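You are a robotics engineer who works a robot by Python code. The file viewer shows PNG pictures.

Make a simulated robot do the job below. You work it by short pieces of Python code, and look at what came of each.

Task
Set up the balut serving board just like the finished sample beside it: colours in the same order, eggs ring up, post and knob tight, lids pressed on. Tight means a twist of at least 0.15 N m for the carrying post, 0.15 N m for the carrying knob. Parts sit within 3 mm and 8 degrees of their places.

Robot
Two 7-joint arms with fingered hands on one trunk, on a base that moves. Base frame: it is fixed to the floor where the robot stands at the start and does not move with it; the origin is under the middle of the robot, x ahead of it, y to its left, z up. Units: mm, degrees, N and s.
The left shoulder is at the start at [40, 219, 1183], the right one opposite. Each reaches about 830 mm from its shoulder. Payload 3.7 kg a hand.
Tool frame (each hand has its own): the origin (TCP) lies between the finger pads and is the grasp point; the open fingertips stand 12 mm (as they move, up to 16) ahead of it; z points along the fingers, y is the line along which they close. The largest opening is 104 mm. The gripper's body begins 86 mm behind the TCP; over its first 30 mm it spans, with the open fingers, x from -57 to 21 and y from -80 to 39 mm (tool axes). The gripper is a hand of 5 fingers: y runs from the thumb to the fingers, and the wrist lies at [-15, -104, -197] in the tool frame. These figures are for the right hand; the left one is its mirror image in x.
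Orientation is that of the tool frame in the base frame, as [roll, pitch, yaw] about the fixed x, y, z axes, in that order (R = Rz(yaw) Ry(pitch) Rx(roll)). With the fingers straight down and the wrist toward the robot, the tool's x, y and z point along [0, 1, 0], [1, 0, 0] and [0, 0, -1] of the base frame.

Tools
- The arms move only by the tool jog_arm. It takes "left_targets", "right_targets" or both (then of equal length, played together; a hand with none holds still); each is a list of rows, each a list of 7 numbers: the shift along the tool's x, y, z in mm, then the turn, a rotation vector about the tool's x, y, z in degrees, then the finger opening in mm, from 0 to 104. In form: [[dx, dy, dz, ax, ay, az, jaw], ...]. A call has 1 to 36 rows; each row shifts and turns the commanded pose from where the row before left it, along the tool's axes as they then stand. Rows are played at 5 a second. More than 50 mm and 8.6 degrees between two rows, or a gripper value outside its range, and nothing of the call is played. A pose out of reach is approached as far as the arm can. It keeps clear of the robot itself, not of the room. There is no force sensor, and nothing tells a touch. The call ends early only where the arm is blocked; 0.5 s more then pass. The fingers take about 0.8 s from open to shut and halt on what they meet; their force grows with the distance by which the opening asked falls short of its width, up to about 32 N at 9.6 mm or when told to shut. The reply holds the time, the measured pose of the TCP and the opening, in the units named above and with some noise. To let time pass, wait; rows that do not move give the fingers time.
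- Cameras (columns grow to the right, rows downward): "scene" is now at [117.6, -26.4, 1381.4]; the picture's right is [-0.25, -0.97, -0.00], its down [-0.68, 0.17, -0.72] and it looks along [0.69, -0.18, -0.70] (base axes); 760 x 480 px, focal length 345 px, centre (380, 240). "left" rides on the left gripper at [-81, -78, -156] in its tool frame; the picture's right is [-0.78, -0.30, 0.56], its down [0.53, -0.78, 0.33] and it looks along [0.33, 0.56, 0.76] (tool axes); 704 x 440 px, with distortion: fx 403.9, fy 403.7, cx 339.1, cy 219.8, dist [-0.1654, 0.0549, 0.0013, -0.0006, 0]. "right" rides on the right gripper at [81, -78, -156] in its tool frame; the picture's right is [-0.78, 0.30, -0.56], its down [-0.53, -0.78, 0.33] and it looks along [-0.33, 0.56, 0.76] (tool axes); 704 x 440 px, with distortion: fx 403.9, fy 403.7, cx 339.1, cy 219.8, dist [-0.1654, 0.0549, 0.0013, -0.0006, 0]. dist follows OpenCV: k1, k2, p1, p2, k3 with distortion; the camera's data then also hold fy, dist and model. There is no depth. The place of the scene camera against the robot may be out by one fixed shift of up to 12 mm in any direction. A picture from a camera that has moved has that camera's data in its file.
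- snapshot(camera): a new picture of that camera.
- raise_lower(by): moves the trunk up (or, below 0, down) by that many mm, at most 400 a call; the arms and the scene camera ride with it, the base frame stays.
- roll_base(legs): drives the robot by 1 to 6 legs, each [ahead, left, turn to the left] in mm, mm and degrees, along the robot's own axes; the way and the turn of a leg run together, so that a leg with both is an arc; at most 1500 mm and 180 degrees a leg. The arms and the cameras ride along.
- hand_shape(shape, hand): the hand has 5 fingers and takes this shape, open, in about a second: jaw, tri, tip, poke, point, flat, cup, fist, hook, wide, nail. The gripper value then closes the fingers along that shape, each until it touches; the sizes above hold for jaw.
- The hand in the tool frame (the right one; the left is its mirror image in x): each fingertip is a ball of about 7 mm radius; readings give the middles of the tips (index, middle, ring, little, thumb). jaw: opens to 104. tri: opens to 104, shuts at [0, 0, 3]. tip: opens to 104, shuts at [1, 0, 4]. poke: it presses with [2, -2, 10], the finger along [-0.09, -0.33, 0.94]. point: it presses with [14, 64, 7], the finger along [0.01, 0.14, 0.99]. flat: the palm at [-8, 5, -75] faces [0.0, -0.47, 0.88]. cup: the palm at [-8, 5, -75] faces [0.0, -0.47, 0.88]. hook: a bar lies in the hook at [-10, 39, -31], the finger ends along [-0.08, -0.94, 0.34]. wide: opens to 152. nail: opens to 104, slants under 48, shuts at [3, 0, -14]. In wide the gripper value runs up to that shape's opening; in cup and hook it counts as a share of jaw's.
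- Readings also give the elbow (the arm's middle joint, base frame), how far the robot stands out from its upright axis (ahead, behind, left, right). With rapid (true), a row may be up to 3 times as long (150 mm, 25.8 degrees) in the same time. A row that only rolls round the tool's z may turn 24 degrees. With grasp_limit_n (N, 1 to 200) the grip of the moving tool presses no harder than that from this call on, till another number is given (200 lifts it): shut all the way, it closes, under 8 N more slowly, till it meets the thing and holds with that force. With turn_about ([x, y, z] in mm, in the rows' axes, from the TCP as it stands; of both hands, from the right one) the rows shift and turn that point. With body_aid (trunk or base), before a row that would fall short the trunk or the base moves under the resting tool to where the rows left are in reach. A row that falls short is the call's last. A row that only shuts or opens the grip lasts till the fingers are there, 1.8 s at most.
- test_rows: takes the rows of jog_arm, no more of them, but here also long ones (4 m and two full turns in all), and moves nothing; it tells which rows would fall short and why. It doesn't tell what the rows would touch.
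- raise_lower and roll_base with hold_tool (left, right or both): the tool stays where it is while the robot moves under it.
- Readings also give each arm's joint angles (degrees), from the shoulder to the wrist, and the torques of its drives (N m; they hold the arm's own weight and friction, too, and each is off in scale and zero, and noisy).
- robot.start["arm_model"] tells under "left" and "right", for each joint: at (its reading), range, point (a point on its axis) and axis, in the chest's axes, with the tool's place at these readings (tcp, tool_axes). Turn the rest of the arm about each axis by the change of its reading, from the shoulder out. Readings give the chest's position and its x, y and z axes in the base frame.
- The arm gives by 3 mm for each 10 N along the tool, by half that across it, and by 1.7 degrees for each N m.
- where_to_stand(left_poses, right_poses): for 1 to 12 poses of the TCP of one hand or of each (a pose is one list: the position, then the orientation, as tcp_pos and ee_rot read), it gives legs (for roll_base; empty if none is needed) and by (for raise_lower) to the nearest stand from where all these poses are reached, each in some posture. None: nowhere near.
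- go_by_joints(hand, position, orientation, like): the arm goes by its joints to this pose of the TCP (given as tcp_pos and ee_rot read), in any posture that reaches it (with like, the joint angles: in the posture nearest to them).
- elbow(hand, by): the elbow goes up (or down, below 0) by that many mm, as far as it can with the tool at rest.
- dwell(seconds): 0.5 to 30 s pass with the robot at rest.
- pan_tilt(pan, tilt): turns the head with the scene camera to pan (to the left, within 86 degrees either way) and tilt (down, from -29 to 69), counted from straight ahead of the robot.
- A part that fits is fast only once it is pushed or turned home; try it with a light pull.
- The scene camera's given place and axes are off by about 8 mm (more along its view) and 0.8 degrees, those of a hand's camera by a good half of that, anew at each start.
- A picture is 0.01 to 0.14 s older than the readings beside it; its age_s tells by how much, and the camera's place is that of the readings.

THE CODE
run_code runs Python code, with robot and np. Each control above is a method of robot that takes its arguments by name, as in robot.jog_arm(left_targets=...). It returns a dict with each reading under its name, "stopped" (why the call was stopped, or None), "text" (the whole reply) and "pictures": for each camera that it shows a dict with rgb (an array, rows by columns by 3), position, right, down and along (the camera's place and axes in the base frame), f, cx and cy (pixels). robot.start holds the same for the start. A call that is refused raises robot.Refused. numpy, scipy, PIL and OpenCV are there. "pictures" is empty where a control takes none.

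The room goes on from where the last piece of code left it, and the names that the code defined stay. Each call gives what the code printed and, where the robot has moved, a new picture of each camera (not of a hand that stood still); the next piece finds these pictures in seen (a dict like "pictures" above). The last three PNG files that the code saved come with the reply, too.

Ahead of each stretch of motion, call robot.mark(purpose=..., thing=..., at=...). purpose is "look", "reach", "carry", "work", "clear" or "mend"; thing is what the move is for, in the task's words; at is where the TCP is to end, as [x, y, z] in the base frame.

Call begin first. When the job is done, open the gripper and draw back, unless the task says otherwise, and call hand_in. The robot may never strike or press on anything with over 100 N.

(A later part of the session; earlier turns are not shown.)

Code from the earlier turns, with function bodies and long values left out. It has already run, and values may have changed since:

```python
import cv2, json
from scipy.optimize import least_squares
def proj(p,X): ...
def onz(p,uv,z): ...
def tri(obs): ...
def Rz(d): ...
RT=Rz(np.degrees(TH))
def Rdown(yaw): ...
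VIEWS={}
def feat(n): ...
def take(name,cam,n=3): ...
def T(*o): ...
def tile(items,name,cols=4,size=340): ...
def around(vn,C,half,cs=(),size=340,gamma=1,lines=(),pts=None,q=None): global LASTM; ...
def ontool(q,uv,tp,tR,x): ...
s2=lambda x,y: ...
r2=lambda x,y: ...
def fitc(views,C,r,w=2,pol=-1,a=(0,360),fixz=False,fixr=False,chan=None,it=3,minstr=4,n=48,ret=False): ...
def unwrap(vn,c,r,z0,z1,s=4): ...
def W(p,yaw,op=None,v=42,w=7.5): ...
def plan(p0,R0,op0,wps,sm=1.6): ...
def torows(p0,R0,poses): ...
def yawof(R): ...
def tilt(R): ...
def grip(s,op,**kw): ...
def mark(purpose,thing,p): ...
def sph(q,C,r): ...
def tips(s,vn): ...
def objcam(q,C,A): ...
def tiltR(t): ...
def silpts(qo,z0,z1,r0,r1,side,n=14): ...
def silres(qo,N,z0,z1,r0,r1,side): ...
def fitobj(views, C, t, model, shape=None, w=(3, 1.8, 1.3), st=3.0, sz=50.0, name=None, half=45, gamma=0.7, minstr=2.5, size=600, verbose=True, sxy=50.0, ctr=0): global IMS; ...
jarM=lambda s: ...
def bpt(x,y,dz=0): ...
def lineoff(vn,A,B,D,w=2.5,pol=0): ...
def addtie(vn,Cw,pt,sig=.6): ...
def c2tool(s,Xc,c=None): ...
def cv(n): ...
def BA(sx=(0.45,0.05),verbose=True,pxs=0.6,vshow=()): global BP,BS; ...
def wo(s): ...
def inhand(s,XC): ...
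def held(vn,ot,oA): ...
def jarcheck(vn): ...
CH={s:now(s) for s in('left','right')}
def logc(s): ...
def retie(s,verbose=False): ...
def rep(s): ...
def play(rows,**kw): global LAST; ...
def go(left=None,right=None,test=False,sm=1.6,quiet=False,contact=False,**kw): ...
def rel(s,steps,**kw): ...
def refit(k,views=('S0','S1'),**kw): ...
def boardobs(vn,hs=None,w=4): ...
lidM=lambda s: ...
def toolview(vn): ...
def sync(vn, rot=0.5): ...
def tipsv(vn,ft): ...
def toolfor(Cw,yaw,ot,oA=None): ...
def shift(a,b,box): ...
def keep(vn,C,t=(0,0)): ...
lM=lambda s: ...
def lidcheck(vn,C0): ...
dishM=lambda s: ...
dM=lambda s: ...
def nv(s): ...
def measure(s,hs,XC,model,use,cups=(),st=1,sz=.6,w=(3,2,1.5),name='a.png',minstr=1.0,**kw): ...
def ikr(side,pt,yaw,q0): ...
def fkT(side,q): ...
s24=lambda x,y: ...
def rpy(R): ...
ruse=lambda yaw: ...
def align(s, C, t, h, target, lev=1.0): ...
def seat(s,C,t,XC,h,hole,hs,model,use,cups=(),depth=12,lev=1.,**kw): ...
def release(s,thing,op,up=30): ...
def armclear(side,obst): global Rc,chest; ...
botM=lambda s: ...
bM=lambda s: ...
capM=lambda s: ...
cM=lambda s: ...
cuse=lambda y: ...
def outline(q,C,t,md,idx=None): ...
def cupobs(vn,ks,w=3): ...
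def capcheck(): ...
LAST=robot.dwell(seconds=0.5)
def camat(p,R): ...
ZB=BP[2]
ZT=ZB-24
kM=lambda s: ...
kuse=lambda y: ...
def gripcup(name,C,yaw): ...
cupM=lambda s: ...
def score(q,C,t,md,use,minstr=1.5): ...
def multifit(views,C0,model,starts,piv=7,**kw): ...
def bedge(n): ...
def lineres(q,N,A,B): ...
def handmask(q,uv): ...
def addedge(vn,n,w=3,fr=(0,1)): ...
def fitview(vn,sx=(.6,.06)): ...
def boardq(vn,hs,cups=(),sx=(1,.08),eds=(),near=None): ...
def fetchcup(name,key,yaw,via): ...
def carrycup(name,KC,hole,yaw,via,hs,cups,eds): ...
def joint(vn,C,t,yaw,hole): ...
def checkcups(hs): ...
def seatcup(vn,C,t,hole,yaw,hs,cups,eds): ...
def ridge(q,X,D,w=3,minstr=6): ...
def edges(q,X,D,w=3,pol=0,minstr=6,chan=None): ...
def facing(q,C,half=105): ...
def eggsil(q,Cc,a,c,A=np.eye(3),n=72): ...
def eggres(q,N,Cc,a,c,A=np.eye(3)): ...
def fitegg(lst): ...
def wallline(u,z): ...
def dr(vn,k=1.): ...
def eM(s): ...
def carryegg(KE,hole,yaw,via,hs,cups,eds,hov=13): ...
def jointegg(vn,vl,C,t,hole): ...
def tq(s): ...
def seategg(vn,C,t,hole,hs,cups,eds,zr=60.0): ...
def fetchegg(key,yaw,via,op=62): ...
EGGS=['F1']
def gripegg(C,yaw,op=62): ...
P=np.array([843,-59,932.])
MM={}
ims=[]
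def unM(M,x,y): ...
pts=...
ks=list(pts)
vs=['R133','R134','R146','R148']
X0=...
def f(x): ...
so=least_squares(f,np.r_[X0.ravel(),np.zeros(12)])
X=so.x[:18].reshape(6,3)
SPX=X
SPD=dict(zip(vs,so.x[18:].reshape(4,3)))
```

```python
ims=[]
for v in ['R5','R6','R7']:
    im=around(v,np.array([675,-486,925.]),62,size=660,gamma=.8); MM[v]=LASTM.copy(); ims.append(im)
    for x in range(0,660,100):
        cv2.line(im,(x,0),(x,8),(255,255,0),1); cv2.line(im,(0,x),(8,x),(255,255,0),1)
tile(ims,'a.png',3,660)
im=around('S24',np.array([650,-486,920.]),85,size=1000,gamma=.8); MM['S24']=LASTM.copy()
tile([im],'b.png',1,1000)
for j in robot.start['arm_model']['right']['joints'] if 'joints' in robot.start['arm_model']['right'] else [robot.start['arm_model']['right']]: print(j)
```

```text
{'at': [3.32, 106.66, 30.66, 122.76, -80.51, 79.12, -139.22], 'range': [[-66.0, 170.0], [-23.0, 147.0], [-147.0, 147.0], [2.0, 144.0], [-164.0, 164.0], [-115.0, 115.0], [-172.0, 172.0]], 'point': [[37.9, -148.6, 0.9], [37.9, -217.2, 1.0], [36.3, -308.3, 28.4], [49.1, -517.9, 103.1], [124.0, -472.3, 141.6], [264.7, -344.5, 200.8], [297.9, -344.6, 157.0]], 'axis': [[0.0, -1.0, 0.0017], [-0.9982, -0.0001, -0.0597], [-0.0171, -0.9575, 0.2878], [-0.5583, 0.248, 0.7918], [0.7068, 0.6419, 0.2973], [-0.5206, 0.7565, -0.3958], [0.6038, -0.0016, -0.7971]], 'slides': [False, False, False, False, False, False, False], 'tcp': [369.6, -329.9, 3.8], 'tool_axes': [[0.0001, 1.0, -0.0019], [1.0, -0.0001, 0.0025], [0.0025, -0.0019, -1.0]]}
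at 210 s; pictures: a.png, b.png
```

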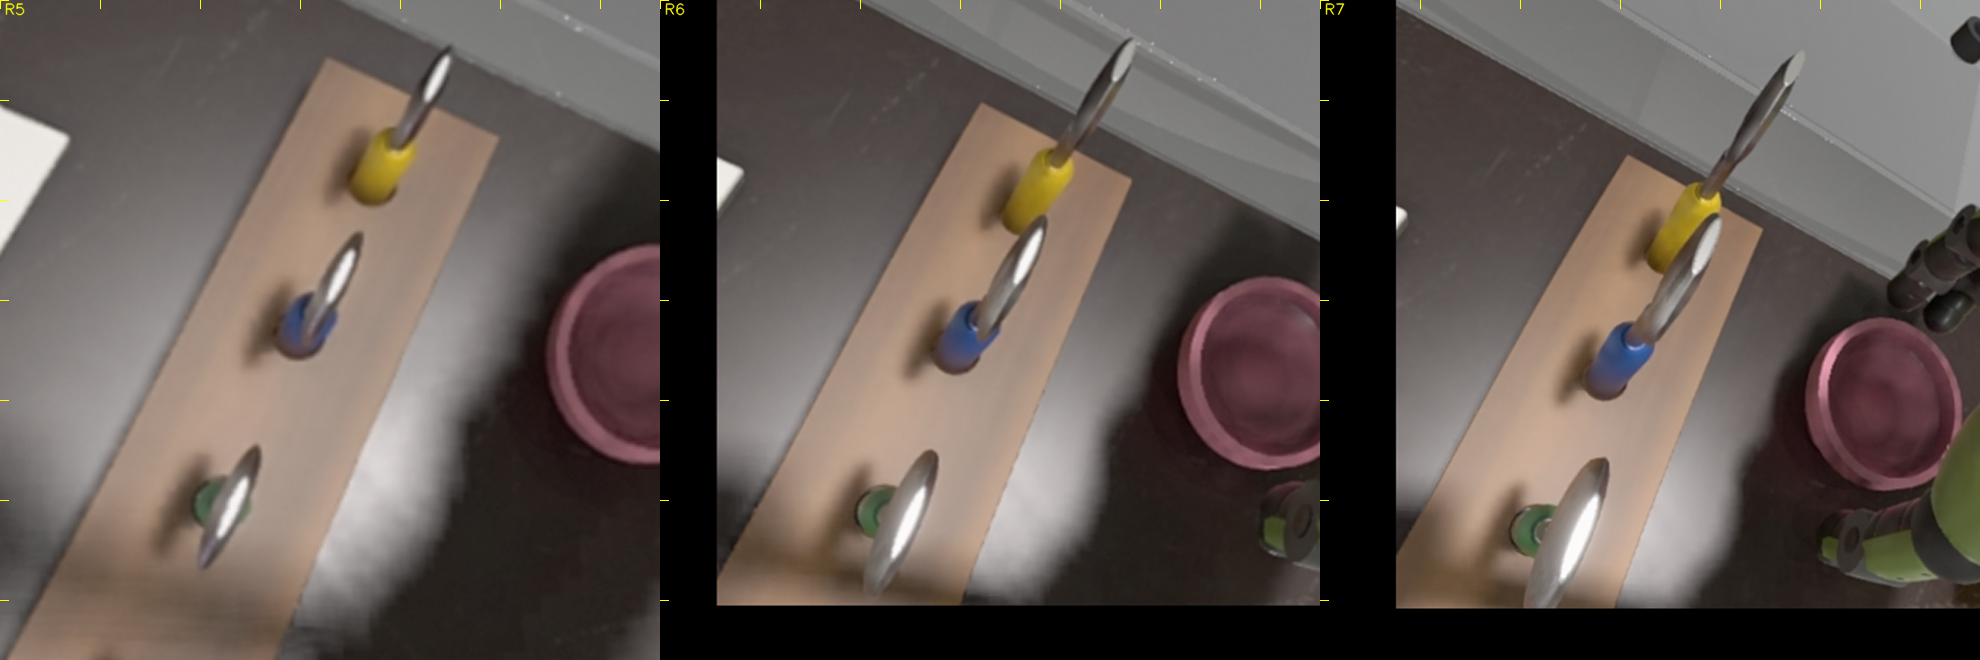

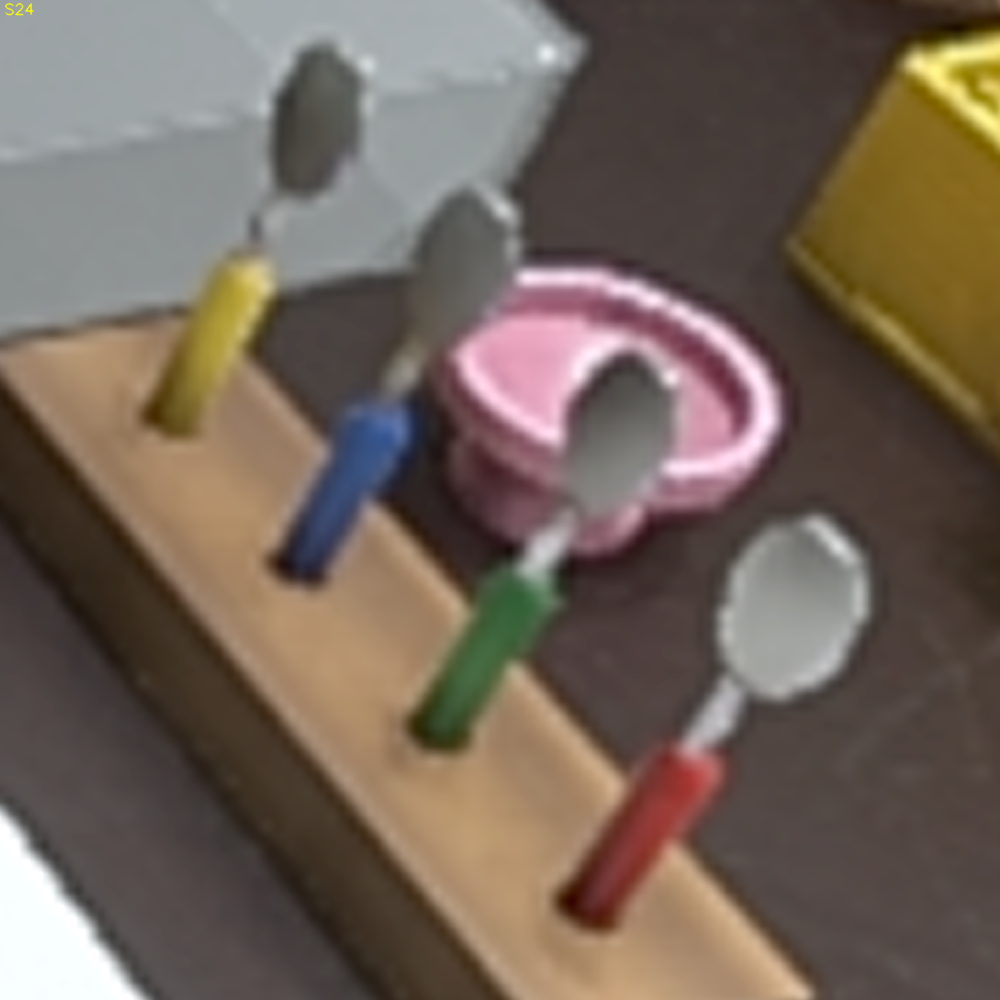

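```python
def TT(d):
    r=T(*[(v,unM(MM[v],*xy)) for v,xy in d.items()]); return r
P={'tY':{'R5':(436,78),'R6':(462,60),'R7':(472,68),'S24':(345,55)},
'tB':{'R5':(343,268),'R6':(367,258),'R7':(385,244),'S24':(497,202)},
'tG':{'R5':(232,513),'R6':(247,521),'R7':(258,535),'S24':(655,362)},
'hY':{'R5':(373,185),'S24':(172,420)},'hB':{'R5':(301,335),'R6':(297,351),'R7':(285,380),'S24':(297,568)},'hG':{'R5':(222,503),'S24':(437,735)},
'c1':{'R5':(329,58),'R6':(322,103),'R7':(307,156),'S24':(-10,348)},'c2':{'R5':(498,138),'R6':(471,180),'R7':(441,230),'S24':(205,315)}}
for k,d in P.items(): print(k,TT(d))
print('tR',onz(cv('S24'),unM(MM['S24'],838,537),965),'hR',onz(cv('S24'),unM(MM['S24'],590,910),872), 'tG',onz(cv('S24'),unM(MM['S24'],655,362),965),'hG',onz(cv('S24'),unM(MM['S24'],437,735),872))
print('rack edge',[onz(cv('R5'),unM(MM['R5'],*a),872) for a in[(329,58),(10,650),(498,138),(275,655)]])
print('bowl G',[onz(cv('R6'),unM(MM['R6'],*a),950) for a in[(272,450),(212,595)]])
```

```text
tY (array([ 718. , -484.9,  963.8]), [1.6, 1.4, 2.0, 0.9])
tB (array([ 677.8, -483.9,  964.4]), [2.7, 0.6, 2.1, 1.3])
tG (array([ 637. , -482.4,  965.8]), [1.3, 1.0, 1.6, 0.3])
hY (array([ 716.8, -484.4,  876.8]), [1.5, 1.5])
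hB (array([ 677.1, -484. ,  875.9]), [2.1, 1.1, 2.3, 0.7])
hG (array([ 637.2, -482.3,  875.8]), [1.8, 1.8])
c1 (array([ 742.4, -462.2,  876.4]), [2.0, 1.4, 2.4, 1.0])
c2 (array([ 741.3, -509.5,  875.3]), [2.1, 1.6, 2.2, 1.1])
tR [ 597.4 -483.8  965. ] hR [ 598.  -486.6  872. ] tG [ 637.3 -483.4  965. ] hG [ 638.1 -486.9  872. ]
rack edge [array([ 745.5, -460.6,  872. ]), array([ 601.5, -455.3,  872. ]), array([ 743.7, -508.2,  872. ]), array([ 611.6, -504.3,  872. ])]
bowl G [array([ 648.6, -483.1,  950. ]), array([ 627.1, -483. ,  950. ])]
at 210 s; pictures: none, as the robot has not moved
```

```python
SP={'Y':np.array([717.3,-485,964.5]),'B':np.array([677.3,-483.8,964.5]),'G':np.array([637.2,-482.4,964.5]),'R':np.array([597.3,-481.,964.5])}
q0=np.array(LAST['right_joint angles']); print(q0)
chest=np.array(LAST['chest position']);Rc=np.array(LAST['chest axes']).T
def path_ik(pts,q):
    for p,y in pts:
        e,q=ikr('right',np.array(p,float),y,q); _,_,P_=fkT('right',q); print(p,y,'err %.1f'%e,np.round(q).astype(int),'elb',P_[3].round(),'wr',P_[5].round())
    return q
q=path_ik([([590,-60,1010],25),([600,-200,1020],45),([620,-350,1020],65),([640,-480,1000],88),([717,-485,953],88),([597,-481,953],88),([597,-481,1060],88),([610,-300,1090],60),([620,-100,1060],30),([640,31,1000],0),([640,31,960],0),([640,229,960],0),([640,229,1060],0)],q0)
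for k in 'YR':
    go(right=[W(CH['right'][0]+[0,0,70],15),W([600,-250,1025],52),W(SP[k]+[0,0,40],88),W(SP[k]+[0,0,-12],88)],test=True)
```

```text
[ 73.1  22.8 -89.1 123.2  36.2 -90.2  83.5]
[590, -60, 1010] 25 err 0.0 [ 79  44 -74 132  58 -83  61] elb [ 466. -404. 1152.] wr [ 502. -118. 1207.]
[600, -200, 1020] 45 err 0.0 [ 73  73 -65 124  87 -63   6] elb [ 337. -493. 1167.] wr [ 537. -284. 1217.]
[620, -350, 1020] 65 err 0.0 [ 68  79 -60  95 116 -75 -52] elb [ 304. -503. 1172.] wr [ 589. -451. 1217.]
[640, -480, 1000] 88 err 0.0 [  77   64  -62   47  112 -106  -99] elb [ 382. -472. 1164.] wr [ 651. -585. 1197.]
[717, -485, 953] 88 err 18.1 [  84   42  -73    8  108 -103 -119] elb [ 477. -392. 1172.] wr [ 707. -574. 1155.]
[597, -481, 953] 88 err 0.0 [  73   74  -75   61  123  -95 -101] elb [ 330. -496. 1167.] wr [ 608. -586. 1150.]
[597, -481, 1060] 88 err 0.0 [  87   73  -71   60  119 -108  -92] elb [ 337. -494. 1192.] wr [ 608. -586. 1257.]
[610, -300, 1090] 60 err 0.0 [ 88  78 -69 104 114 -77 -33] elb [ 312. -502. 1195.] wr [ 571. -398. 1287.]
[620, -100, 1060] 30 err 0.0 [ 89  52 -74 125  73 -75  44] elb [ 439. -434. 1192.] wr [ 537. -165. 1257.]
[640, 31, 1000] 0 err 0.0 [ 87  18 -85 113  51 -96  90] elb [ 536. -277. 1174.] wr [ 536.   16. 1197.]
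[640, 31, 960] 0 err 0.0 [ 83  19 -89 112  46 -93  92] elb [ 533. -277. 1153.] wr [ 536.   16. 1157.]
[640, 229, 960] 0 err 0.0 [ 83 -18 -89  74  46 -91  91] elb [ 523.  -79. 1155.] wr [ 536.  214. 1157.]
[640, 229, 1060] 0 err 0.0 [ 93 -19 -80  72  53 -98  85] elb [ 522.  -75. 1209.] wr [ 536.  214. 1257.]
18 rows right hand would fall short: row 16, 17 (row 16: the arm is stretched; short by 16.0 mm and 2.0 degrees; no clear posture reaches the last pose from here; it does with the base 100.0 mm ahead and 0.0 to the left; it does with the tool turned by [-7.0, -29.0, 0.0] degrees about the base axes; with body_aid the robot looks for a place from which the rows are in reach)
right fingertips at the last pose, as now bent (base frame): [[611.0, -585.0, 948.0], [628.0, -588.0, 948.0], [638.0, -622.0, 1017.0], [649.0, -626.0, 1022.0], [608.0, -640.0, 948.0]]
17 rows every row is in reach
right fingertips at the last pose, as now bent (base frame): [[494.0, -559.0, 947.0], [511.0, -562.0, 947.0], [521.0, -596.0, 1016.0], [532.0, -599.0, 1021.0], [491.0, -614.0, 948.0]]
at 210 s; pictures: scene
```

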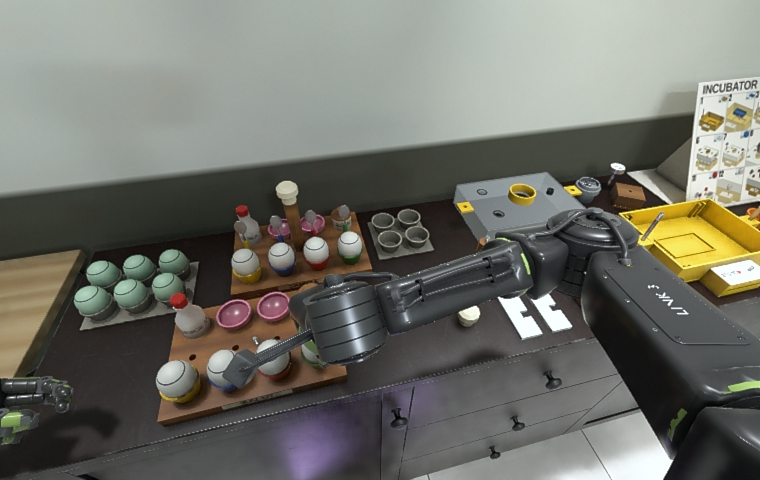

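```python
q=path_ik([([590,-60,1010],0),([600,-200,1020],-25),([620,-350,1020],-55),([640,-480,1000],-92),([717,-485,953],-92),([597,-481,953],-92),([597,-481,1060],-92),([717,-481,1060],-92),([610,-300,1090],-55),([620,-100,1060],-20),([640,31,1000],0),([640,31,960],0),([640,229,960],0),([640,229,1060],0)],q0)
for k in 'YR':
    go(right=[W(CH['right'][0]+[0,0,70],15),W([600,-250,1025],-40),W(SP[k]+[0,0,40],-92),W(SP[k]+[0,0,-12],-92)],test=True)
```

```text
[590, -60, 1010] 0 err 0.0 [  83   36  -79  132   53 -100   90] elb [ 496. -365. 1164.] wr [ 486.  -75. 1207.]
[600, -200, 1020] -25 err 0.0 [  86   57  -79  135   57 -103   96] elb [ 419. -449. 1180.] wr [ 499. -169. 1217.]
[620, -350, 1020] -55 err 0.0 [  85   71  -78  122   56 -105   99] elb [ 351. -488. 1184.] wr [ 548. -273. 1217.]
[640, -480, 1000] -92 err 0.0 [  83   70  -80   96   54 -110  111] elb [ 357. -485. 1179.] wr [ 629. -375. 1197.]
[717, -485, 953] -92 err 0.0 [  80   56  -82   73   50 -100  107] elb [ 420. -447. 1161.] wr [ 706. -380. 1150.]
[597, -481, 953] -92 err 0.0 [  77   77  -83  105   54 -104  118] elb [ 320. -499. 1173.] wr [ 586. -376. 1150.]
[597, -481, 1060] -92 err 0.0 [ 116   75 -108  104   64 -112  112] elb [ 320. -497. 1228.] wr [ 586. -376. 1257.]
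[717, -481, 1060] -92 err 0.0 [ 108   55 -107   73   65 -102  105] elb [ 420. -442. 1248.] wr [ 706. -376. 1257.]
[610, -300, 1090] -55 err 0.0 [ 117   62 -101  123   72 -108  108] elb [ 377. -467. 1262.] wr [ 538. -223. 1287.]
[620, -100, 1060] -20 err 0.0 [110  37 -97 125  70 -96 106] elb [ 480. -369. 1278.] wr [ 517.  -78. 1257.]
[640, 31, 1000] 0 err 0.0 [ 101   18 -100  113   60  -84   99] elb [ 531. -273. 1247.] wr [ 536.   16. 1197.]
[640, 31, 960] 0 err 0.0 [  97   17 -104  112   55  -82  101] elb [ 536. -270. 1225.] wr [ 536.   16. 1157.]
[640, 229, 960] 0 err 0.0 [ 90 -18 -96  74  55 -86  95] elb [ 524.  -78. 1188.] wr [ 536.  214. 1157.]
[640, 229, 1060] 0 err 0.0 [100 -18 -87  72  62 -93  89] elb [ 520.  -79. 1240.] wr [ 536.  214. 1257.]
19 rows every row is in reach
right fingertips at the last pose, as now bent (base frame): [[618.0, -638.0, 948.0], [602.0, -635.0, 948.0], [592.0, -601.0, 1017.0], [580.0, -598.0, 1022.0], [621.0, -583.0, 949.0]]
19 rows every row is in reach
right fingertips at the last pose, as now bent (base frame): [[501.0, -612.0, 948.0], [484.0, -609.0, 948.0], [474.0, -575.0, 1017.0], [463.0, -572.0, 1022.0], [504.0, -557.0, 949.0]]
at 210 s; pictures: scene
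```

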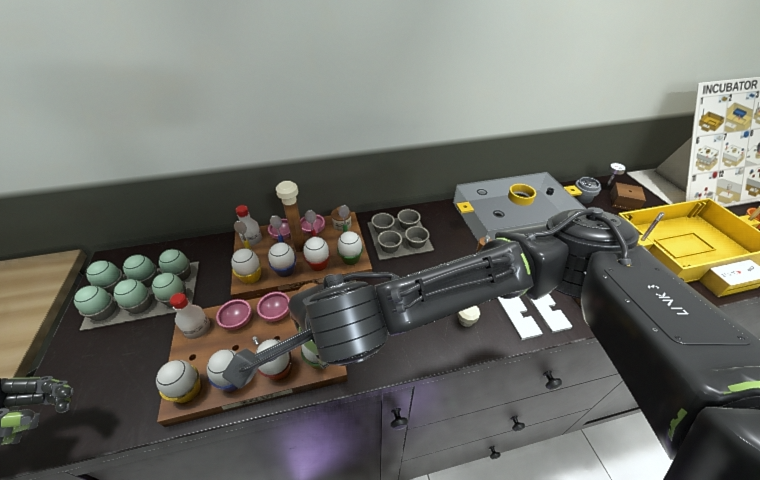

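```python
def sM(s): return [('s',-92,-57,s[0],s[1],1,0),('s',-92,-57,s[0],s[1],-1,0),('s',-46,-33,s[2],s[2],1,0),('s',-46,-33,s[2],s[2],-1,0)]
def shv(v):
    q=dict(cv(v)); q['position']=q['position']+SPD[v]; return q
top=(SPX[3]+SPX[4])/2
C,t,sh=fitobj([(shv(v),[(0,),(1,),(2,),(3,)]) for v in vs],top,[0,0],sM,shape=[4.6,5.1,2.3],sz=.1,half=55,ctr=-50,w=(3,2,1.3),name='a.png',minstr=1.5,size=600)
```

```text
 C [841.77 -59.37 970.92] lean [0.26 0.38] shape [4.46 4.79 1.9 ] sd [1.23 0.83 0.1  1.17 0.79 0.09 0.06 0.03] n 221 med 0.19
at 210 s; pictures: a.png
```

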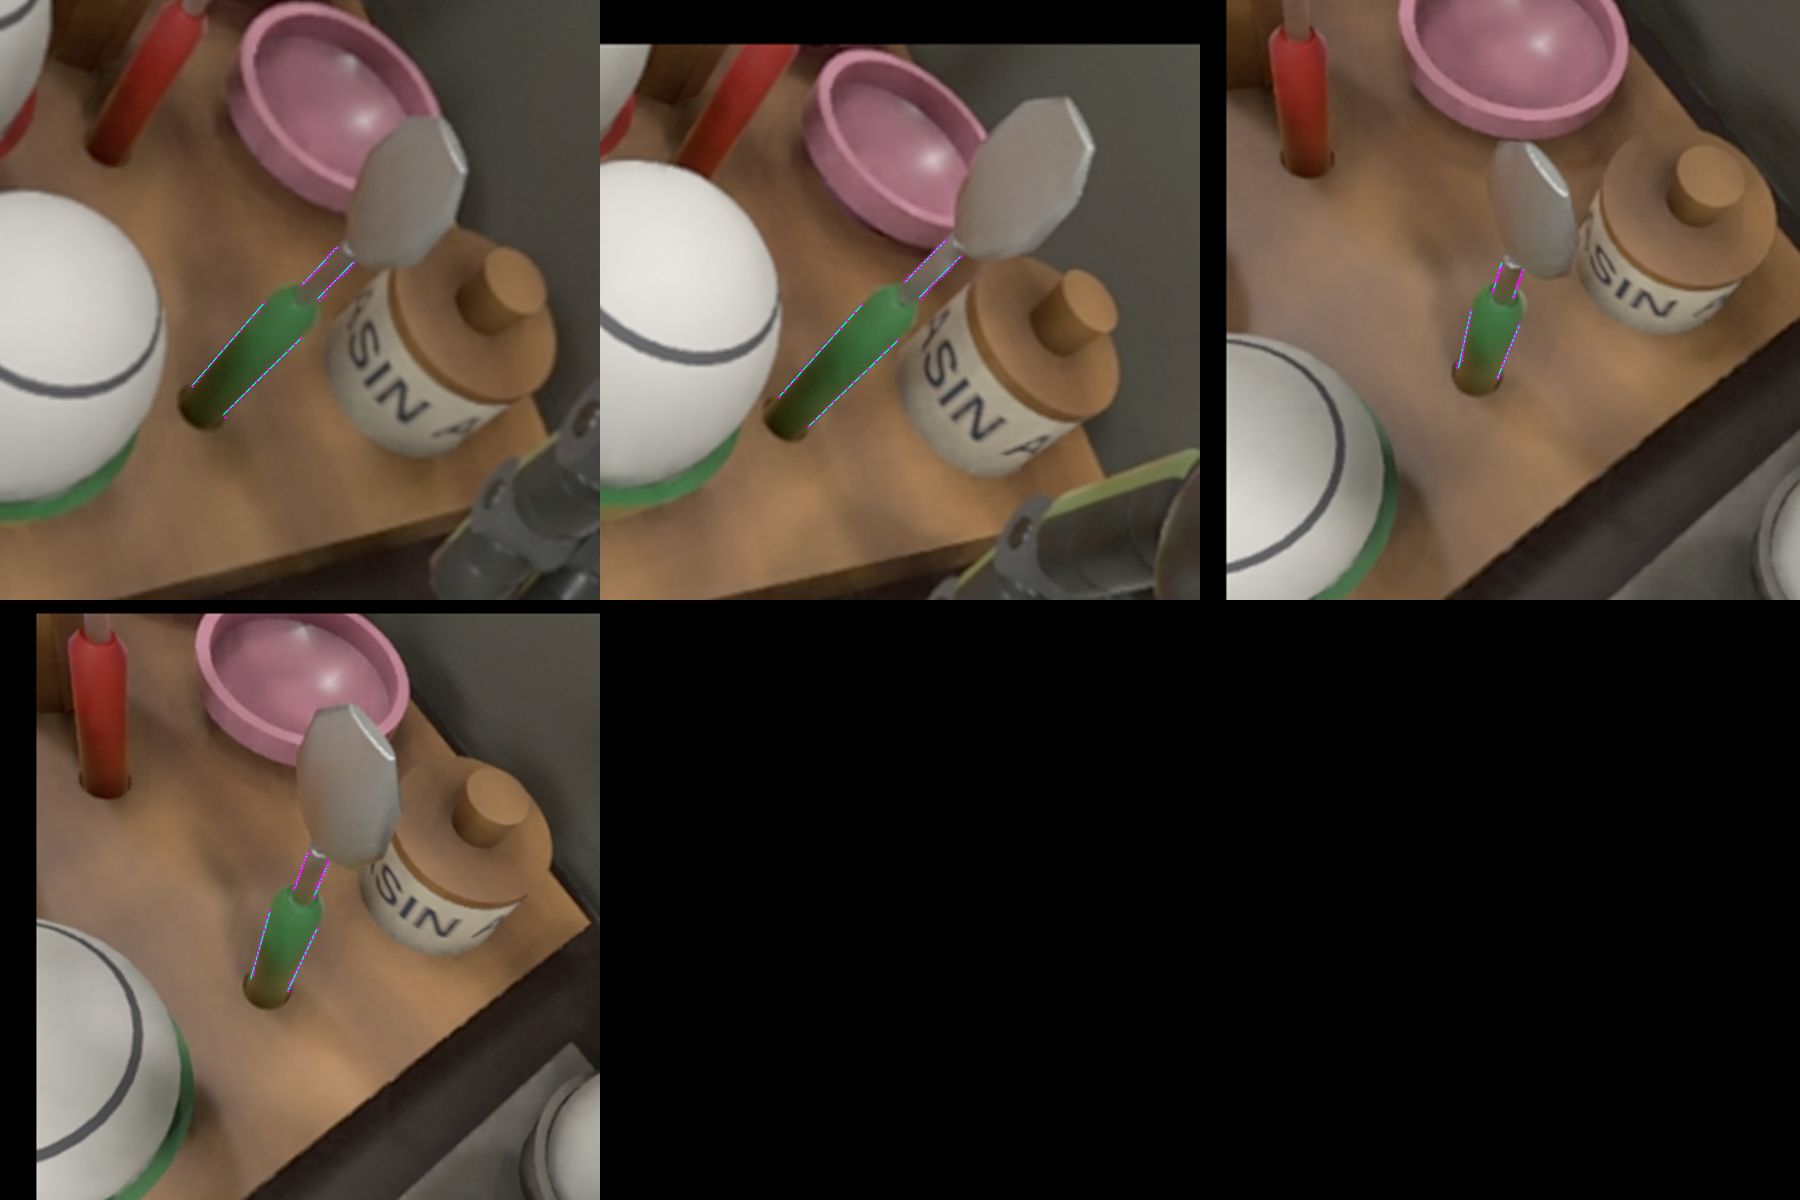

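```python
EGGS.append('F4'); s='right'
release('right','egg',58,30)
g=SP['Y']+[0,0,-11.5]; p0,R0_=CH[s]
mark('reach','yellow spoon',g)
w=[W(p0+[0,0,18],R0_,56),W([596,-60,1010],-2,40),W([625,-290,1016],-48,28),W(g+[-8,16,50],-90,26),W(g+[0,0,36],-92,26,v=20)]
go(right=w,test=True); go(right=w,sm=1.8)
vn=nv(s); take(vn,s,4); dr(vn); print(vn)
def spl(top,t=(0,0),yaw=88,L=108):
    A=tiltR(t); e=A@np.array([np.sin(np.radians(yaw)),-np.cos(np.radians(yaw)),0]); a=A[:,2]; top=np.array(top)
    pr=[(0,5),(7,9.3),(15,11.3),(23,9.5),(30.5,3)]
    o=[top-a*z+e*r for z,r in pr]+[top-a*z-e*r for z,r in pr[::-1]]; o.append(o[0])
    return [np.array(o),np.array([top-a*30,top-a*L])]
tile([around(vn,SP['Y']-[0,0,45],60,[(SP[k]-[0,0,89],5.65) for k in SP],lines=sum([spl(SP[k],L=89) for k in SP],[]),size=900,gamma=.8)],'a.png',1,900)
```

```text
18 rows every row is in reach
right fingertips at the last pose, as now bent (base frame): [[615.0, -649.0, 984.0], [598.0, -645.0, 984.0], [591.0, -600.0, 1047.0], [581.0, -596.0, 1052.0], [622.0, -576.0, 985.0]]
right cmd [ 717.3 -485.   989. ] yaw -92.0 | cam-cmd [ 0.8 -0.5 -0.5] read-cmd [ 1.7 -1.4 -1. ] rot [-0.2, 0.07, 0.43] | open 23.8 q [81, 56, -77, 75, 48, -105, 103] elb [419.0, -454.0, 1164.0]
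R160
at 216 s; pictures: scene, right, a.png
```

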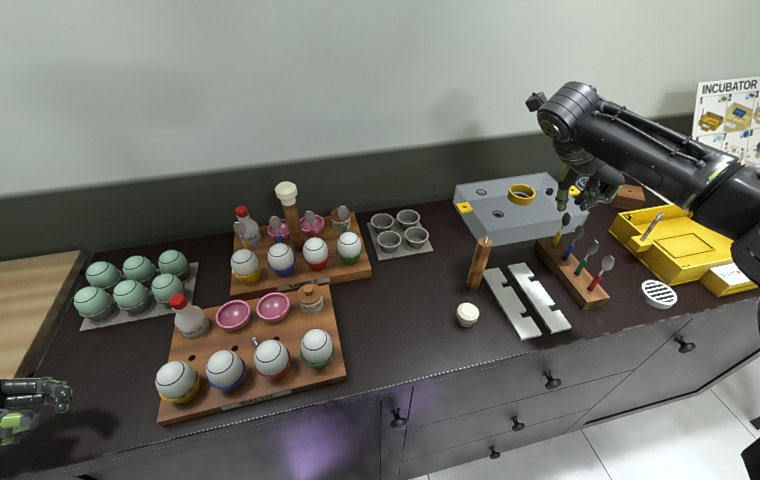

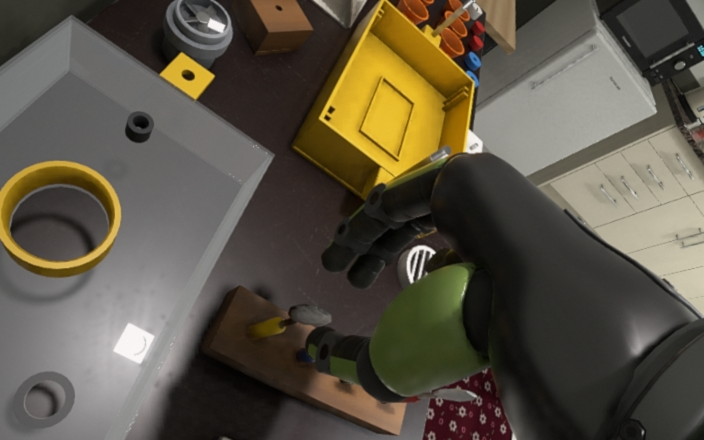

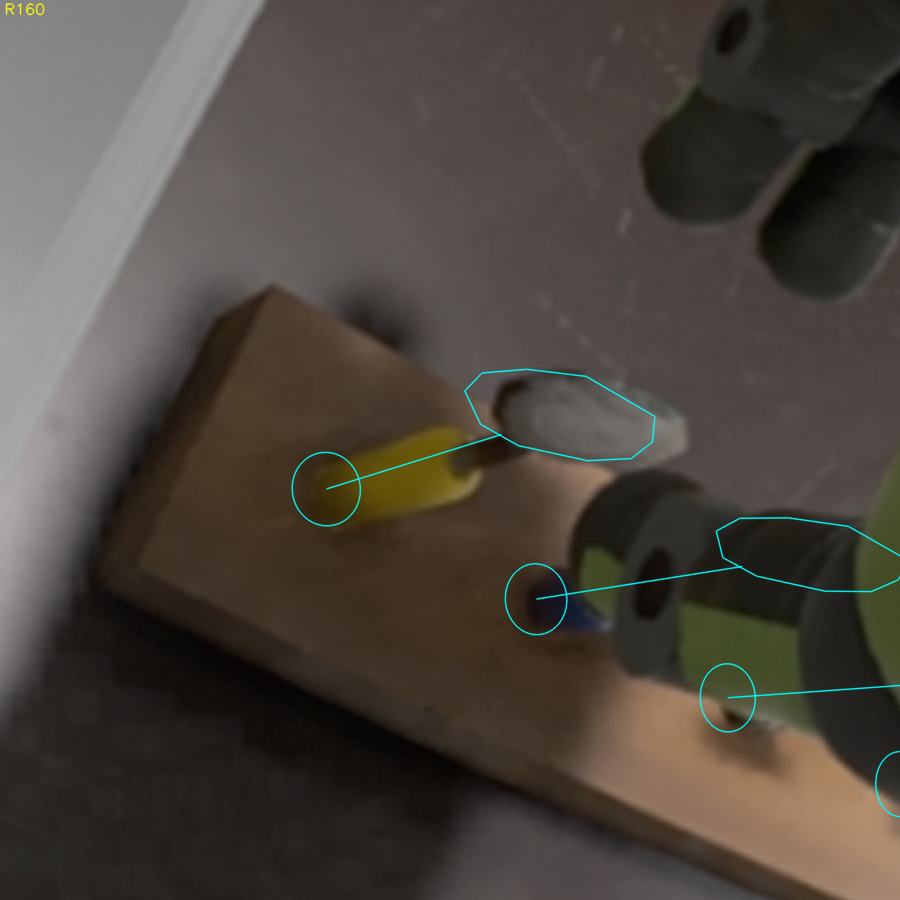

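```python
take('S_s0','scene',6)
im=around(vn,SP['Y']-[0,0,42],36,size=1000,gamma=.6); MM[vn]=LASTM.copy()
tp,tR=CH['right']; ft=np.array(LAST['right_fingertips']); ftw=tp+ft@tR.T
im2=around('S_s0',SP['Y']-[0,0,15],75,size=1000,gamma=.6,pts=ftw[[0,1,4]],lines=sum([spl(SP[k],L=89) for k in SP],[])); MM['S_s0']=LASTM.copy()
tile([im,im2],'a.png',2,1000)
im3=around(vn,SP['G']-[0,0,60],110,size=900,gamma=.6,lines=sum([spl(SP[k],L=89) for k in SP],[]),pts=np.array([[742.4,-462.2,875.8],[741.3,-509.5,875.8],[742.4,-462.2,ZT],[741.3,-509.5,ZT]]))
tile([im3],'b.png',1,900)
```

```text
at 216 s; pictures: a.png, b.png
```

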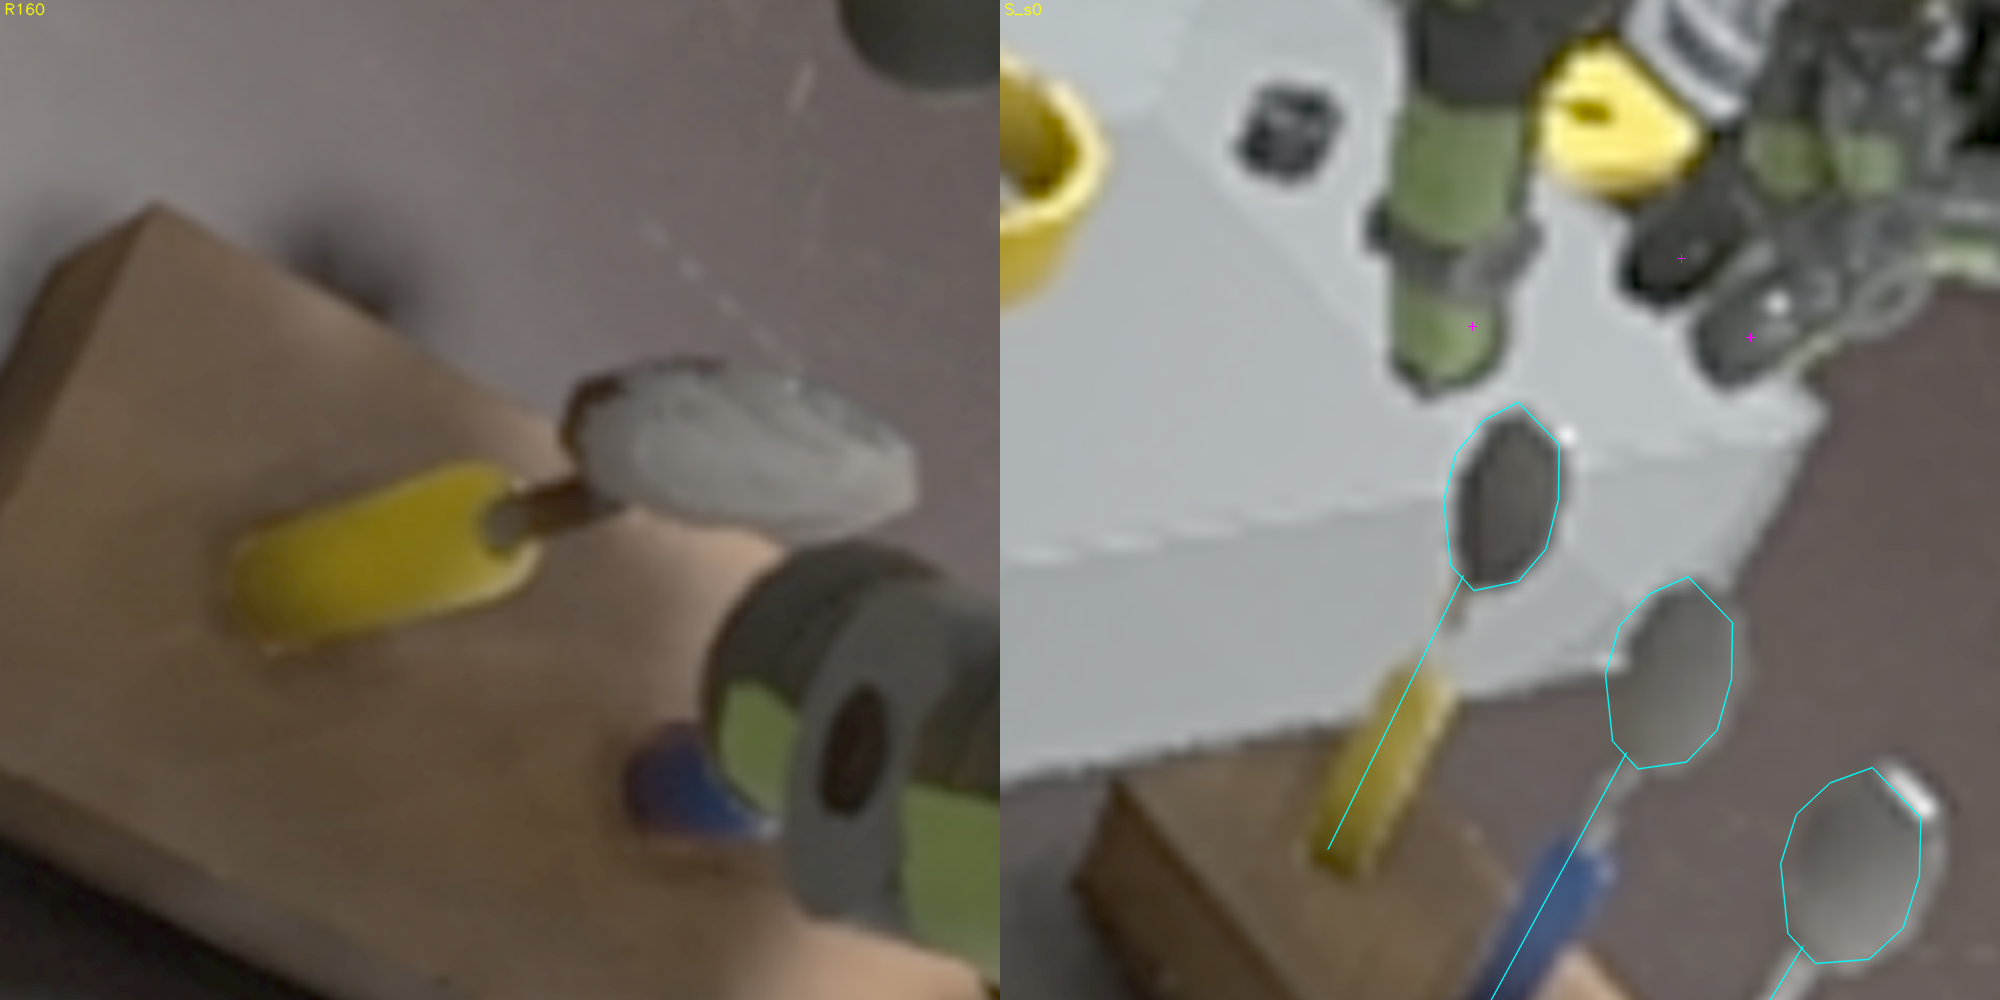

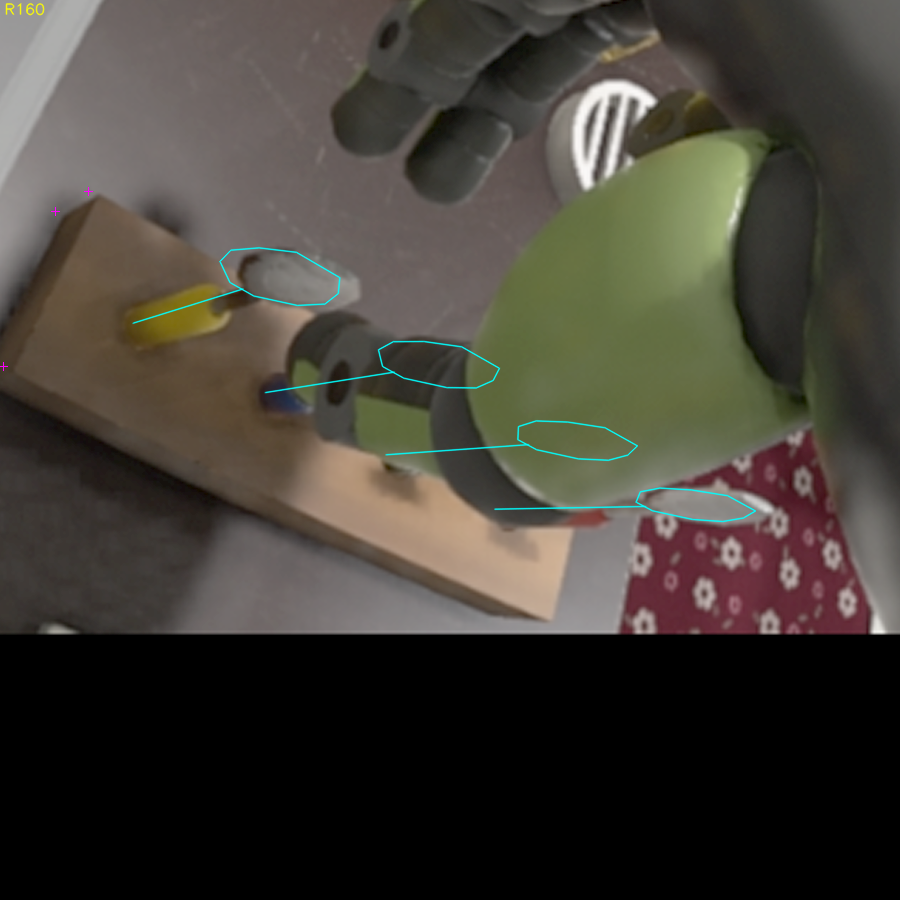

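```python
q=cv(vn); U=lambda x,y: unM(MM[vn],x,y)
for z in (963,964.5,966): print(z,'top',onz(q,U(853,430),z),'htop',onz(q,U(505,522),z-49),'hole',onz(q,U(275,597),z-89))
print('corner',onz(q,U(159,203),875.5))
print(tri([(q,U(853,430)),(cv('S_s0'),unM(MM['S_s0'],550+14,424-6))]))
print(tri([(q,U(853,430)),(cv('S_s0'),unM(MM['S_s0'],550,424))]))
print(tri([(q,U(275,597)),(cv('S_s0'),unM(MM['S_s0'],340+14,858-6))]))
# fingertips in the hand picture
im=around(vn,tp,40,size=800,gamma=.6,lines=[sph(q,c,7) if isinstance(sph(q,c,7),np.ndarray) else sph(q,c,7)[0] for c in ftw[[0,1,4]]]); tile([im],'a.png',1,800)
```

```text
963 top [ 712.1 -486.1  963. ] htop [ 713.  -486.5  914. ] hole [ 714.4 -484.6  874. ]
964.5 top [ 712.9 -485.5  964.5] htop [ 713.6 -486.   915.5] hole [ 714.9 -484.2  875.5]
966 top [ 713.6 -484.9  966. ] htop [ 714.2 -485.5  917. ] hole [ 715.4 -483.8  877. ]
corner [ 738.1 -510.3  875.5]
(array([ 714.1, -484.8,  967.8]), [0.7, 0.7])
(array([ 714.3, -484.2,  967. ]), [0.3, 0.3])
(array([ 714.5, -485.2,  877.3]), [1.6, 1.6])
at 216 s; pictures: a.png
```

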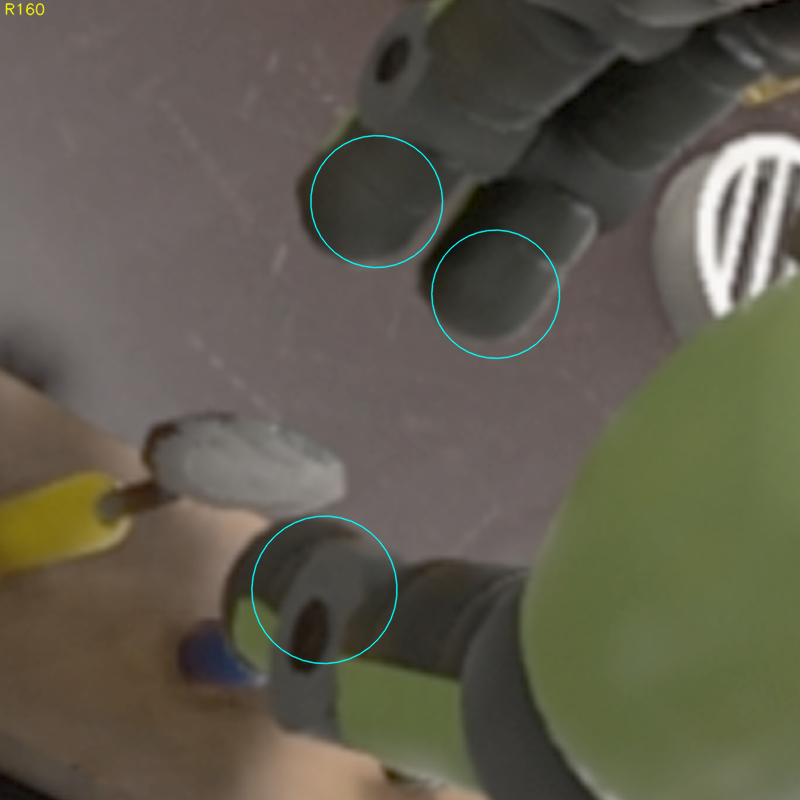

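```python
top=np.array([714.0,-484.8,966.6]); R=RT.T@Rdown(-92); g=top+[0,0,-11.7]-R@np.array([-.2,-.4,0])
mark('reach','yellow spoon',g)
go(right=[W(g+[0,0,24],R,24,v=14),W(g,R,22,v=11)],sm=1.2)
grip(s,0,grasp_limit_n=8)
vn=nv(s); take(vn,s,4); dr(vn); take('S_s1','scene',4)
im=around(vn,top-[0,0,36],42,size=900,gamma=.6,lines=spl(top,L=89)); MM[vn]=LASTM.copy()
im2=around('S_s1',top-[0,0,30],60,size=900,gamma=.6,lines=spl(top,L=89))
tile([im,im2],'a.png',2,900)
```

```text
right cmd [ 714.2 -485.2  954.9] yaw -92.0 | cam-cmd [ 2.1  1.4 -0.6] read-cmd [ 0.7 -1.1 -1.2] rot [-0.08, -0.11, 0.42] | open 20.8 q [77, 57, -77, 76, 47, -102, 106] elb [416.0, -450.0, 1154.0]
right opening 0.1 tips [[8.8, 2.9, 4.3], [-8.8, 6.8, 3.3], [-1.3, -9.3, 4.2]]
at 219 s; pictures: scene, right, a.png
```

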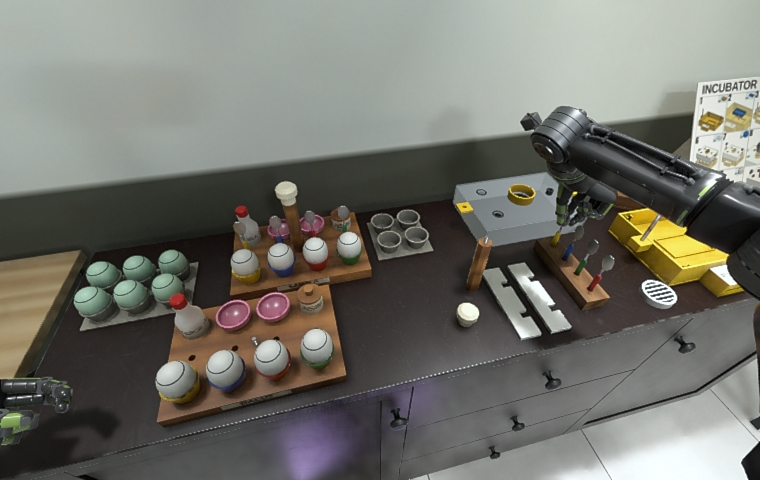

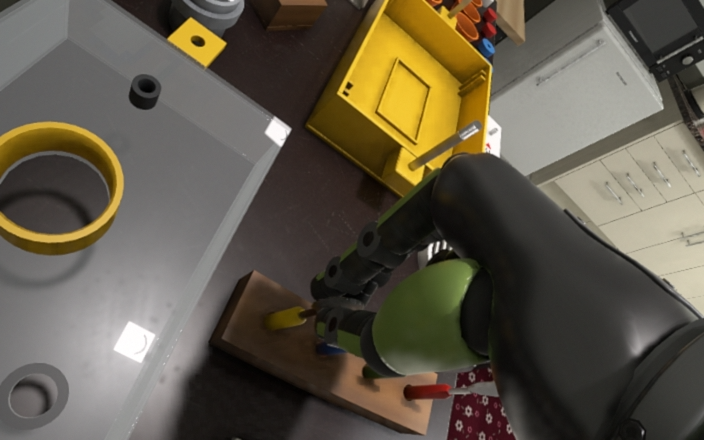

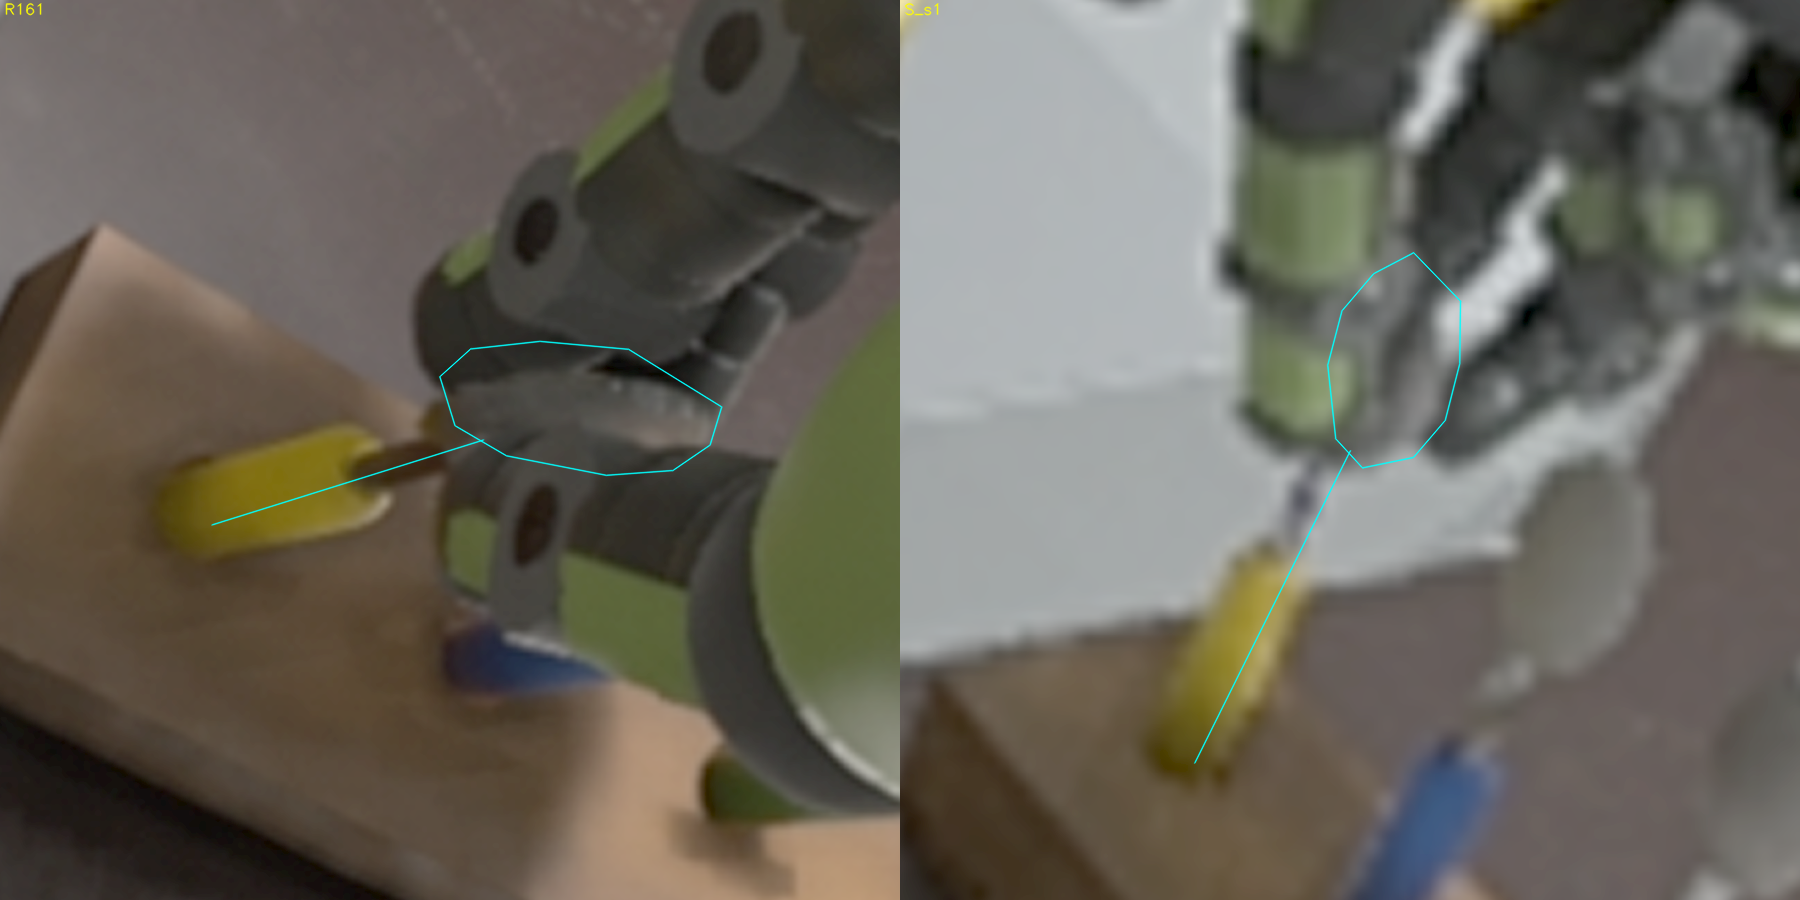

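```python
mark('carry','yellow spoon',feat('h1')[0]+[0,0,84.5])
rel(s,[([0,0,12],None,None,6)],sm=1)
print(LAST['right_fingertips'])
v0=vn; vn=nv(s); take(vn,s,4); dr(vn); take('S_s2','scene',4)
c=proj(cv(v0),top-[0,0,36])[0]
def fixcrop(v,c,h=90,size=900,gamma=.6):
    im=VIEWS[v]['rgb']; s_=size/(2*h); M=np.array([[s_,0,size/2-s_*c[0]],[0,s_,size/2-s_*c[1]]]); MM[v]=M
    return (255*(cv2.warpAffine(im,M,(size,size),flags=cv2.INTER_CUBIC)/255.)**gamma).astype(np.uint8)
tile([fixcrop(v0,c),fixcrop(vn,c)],'a.png',2,900)
```

```text
right cmd [ 714.2 -485.2  966.9] yaw -92.0 | cam-cmd [ 0.9 -0.3 -2. ] read-cmd [ 0.4  0.  -2.3] rot [-0.13, -0.12, 0.48] | open 0.1 q [78, 57, -76, 76, 47, -103, 105] elb [417.0, -453.0, 1157.0]
[[8.0, 2.9, 4.3], [-8.8, 6.8, 3.3], [-25.4, -6.6, -65.1], [-36.0, -6.6, -69.3], [-1.3, -9.3, 4.2]]
at 220 s; pictures: scene, right, a.png
```

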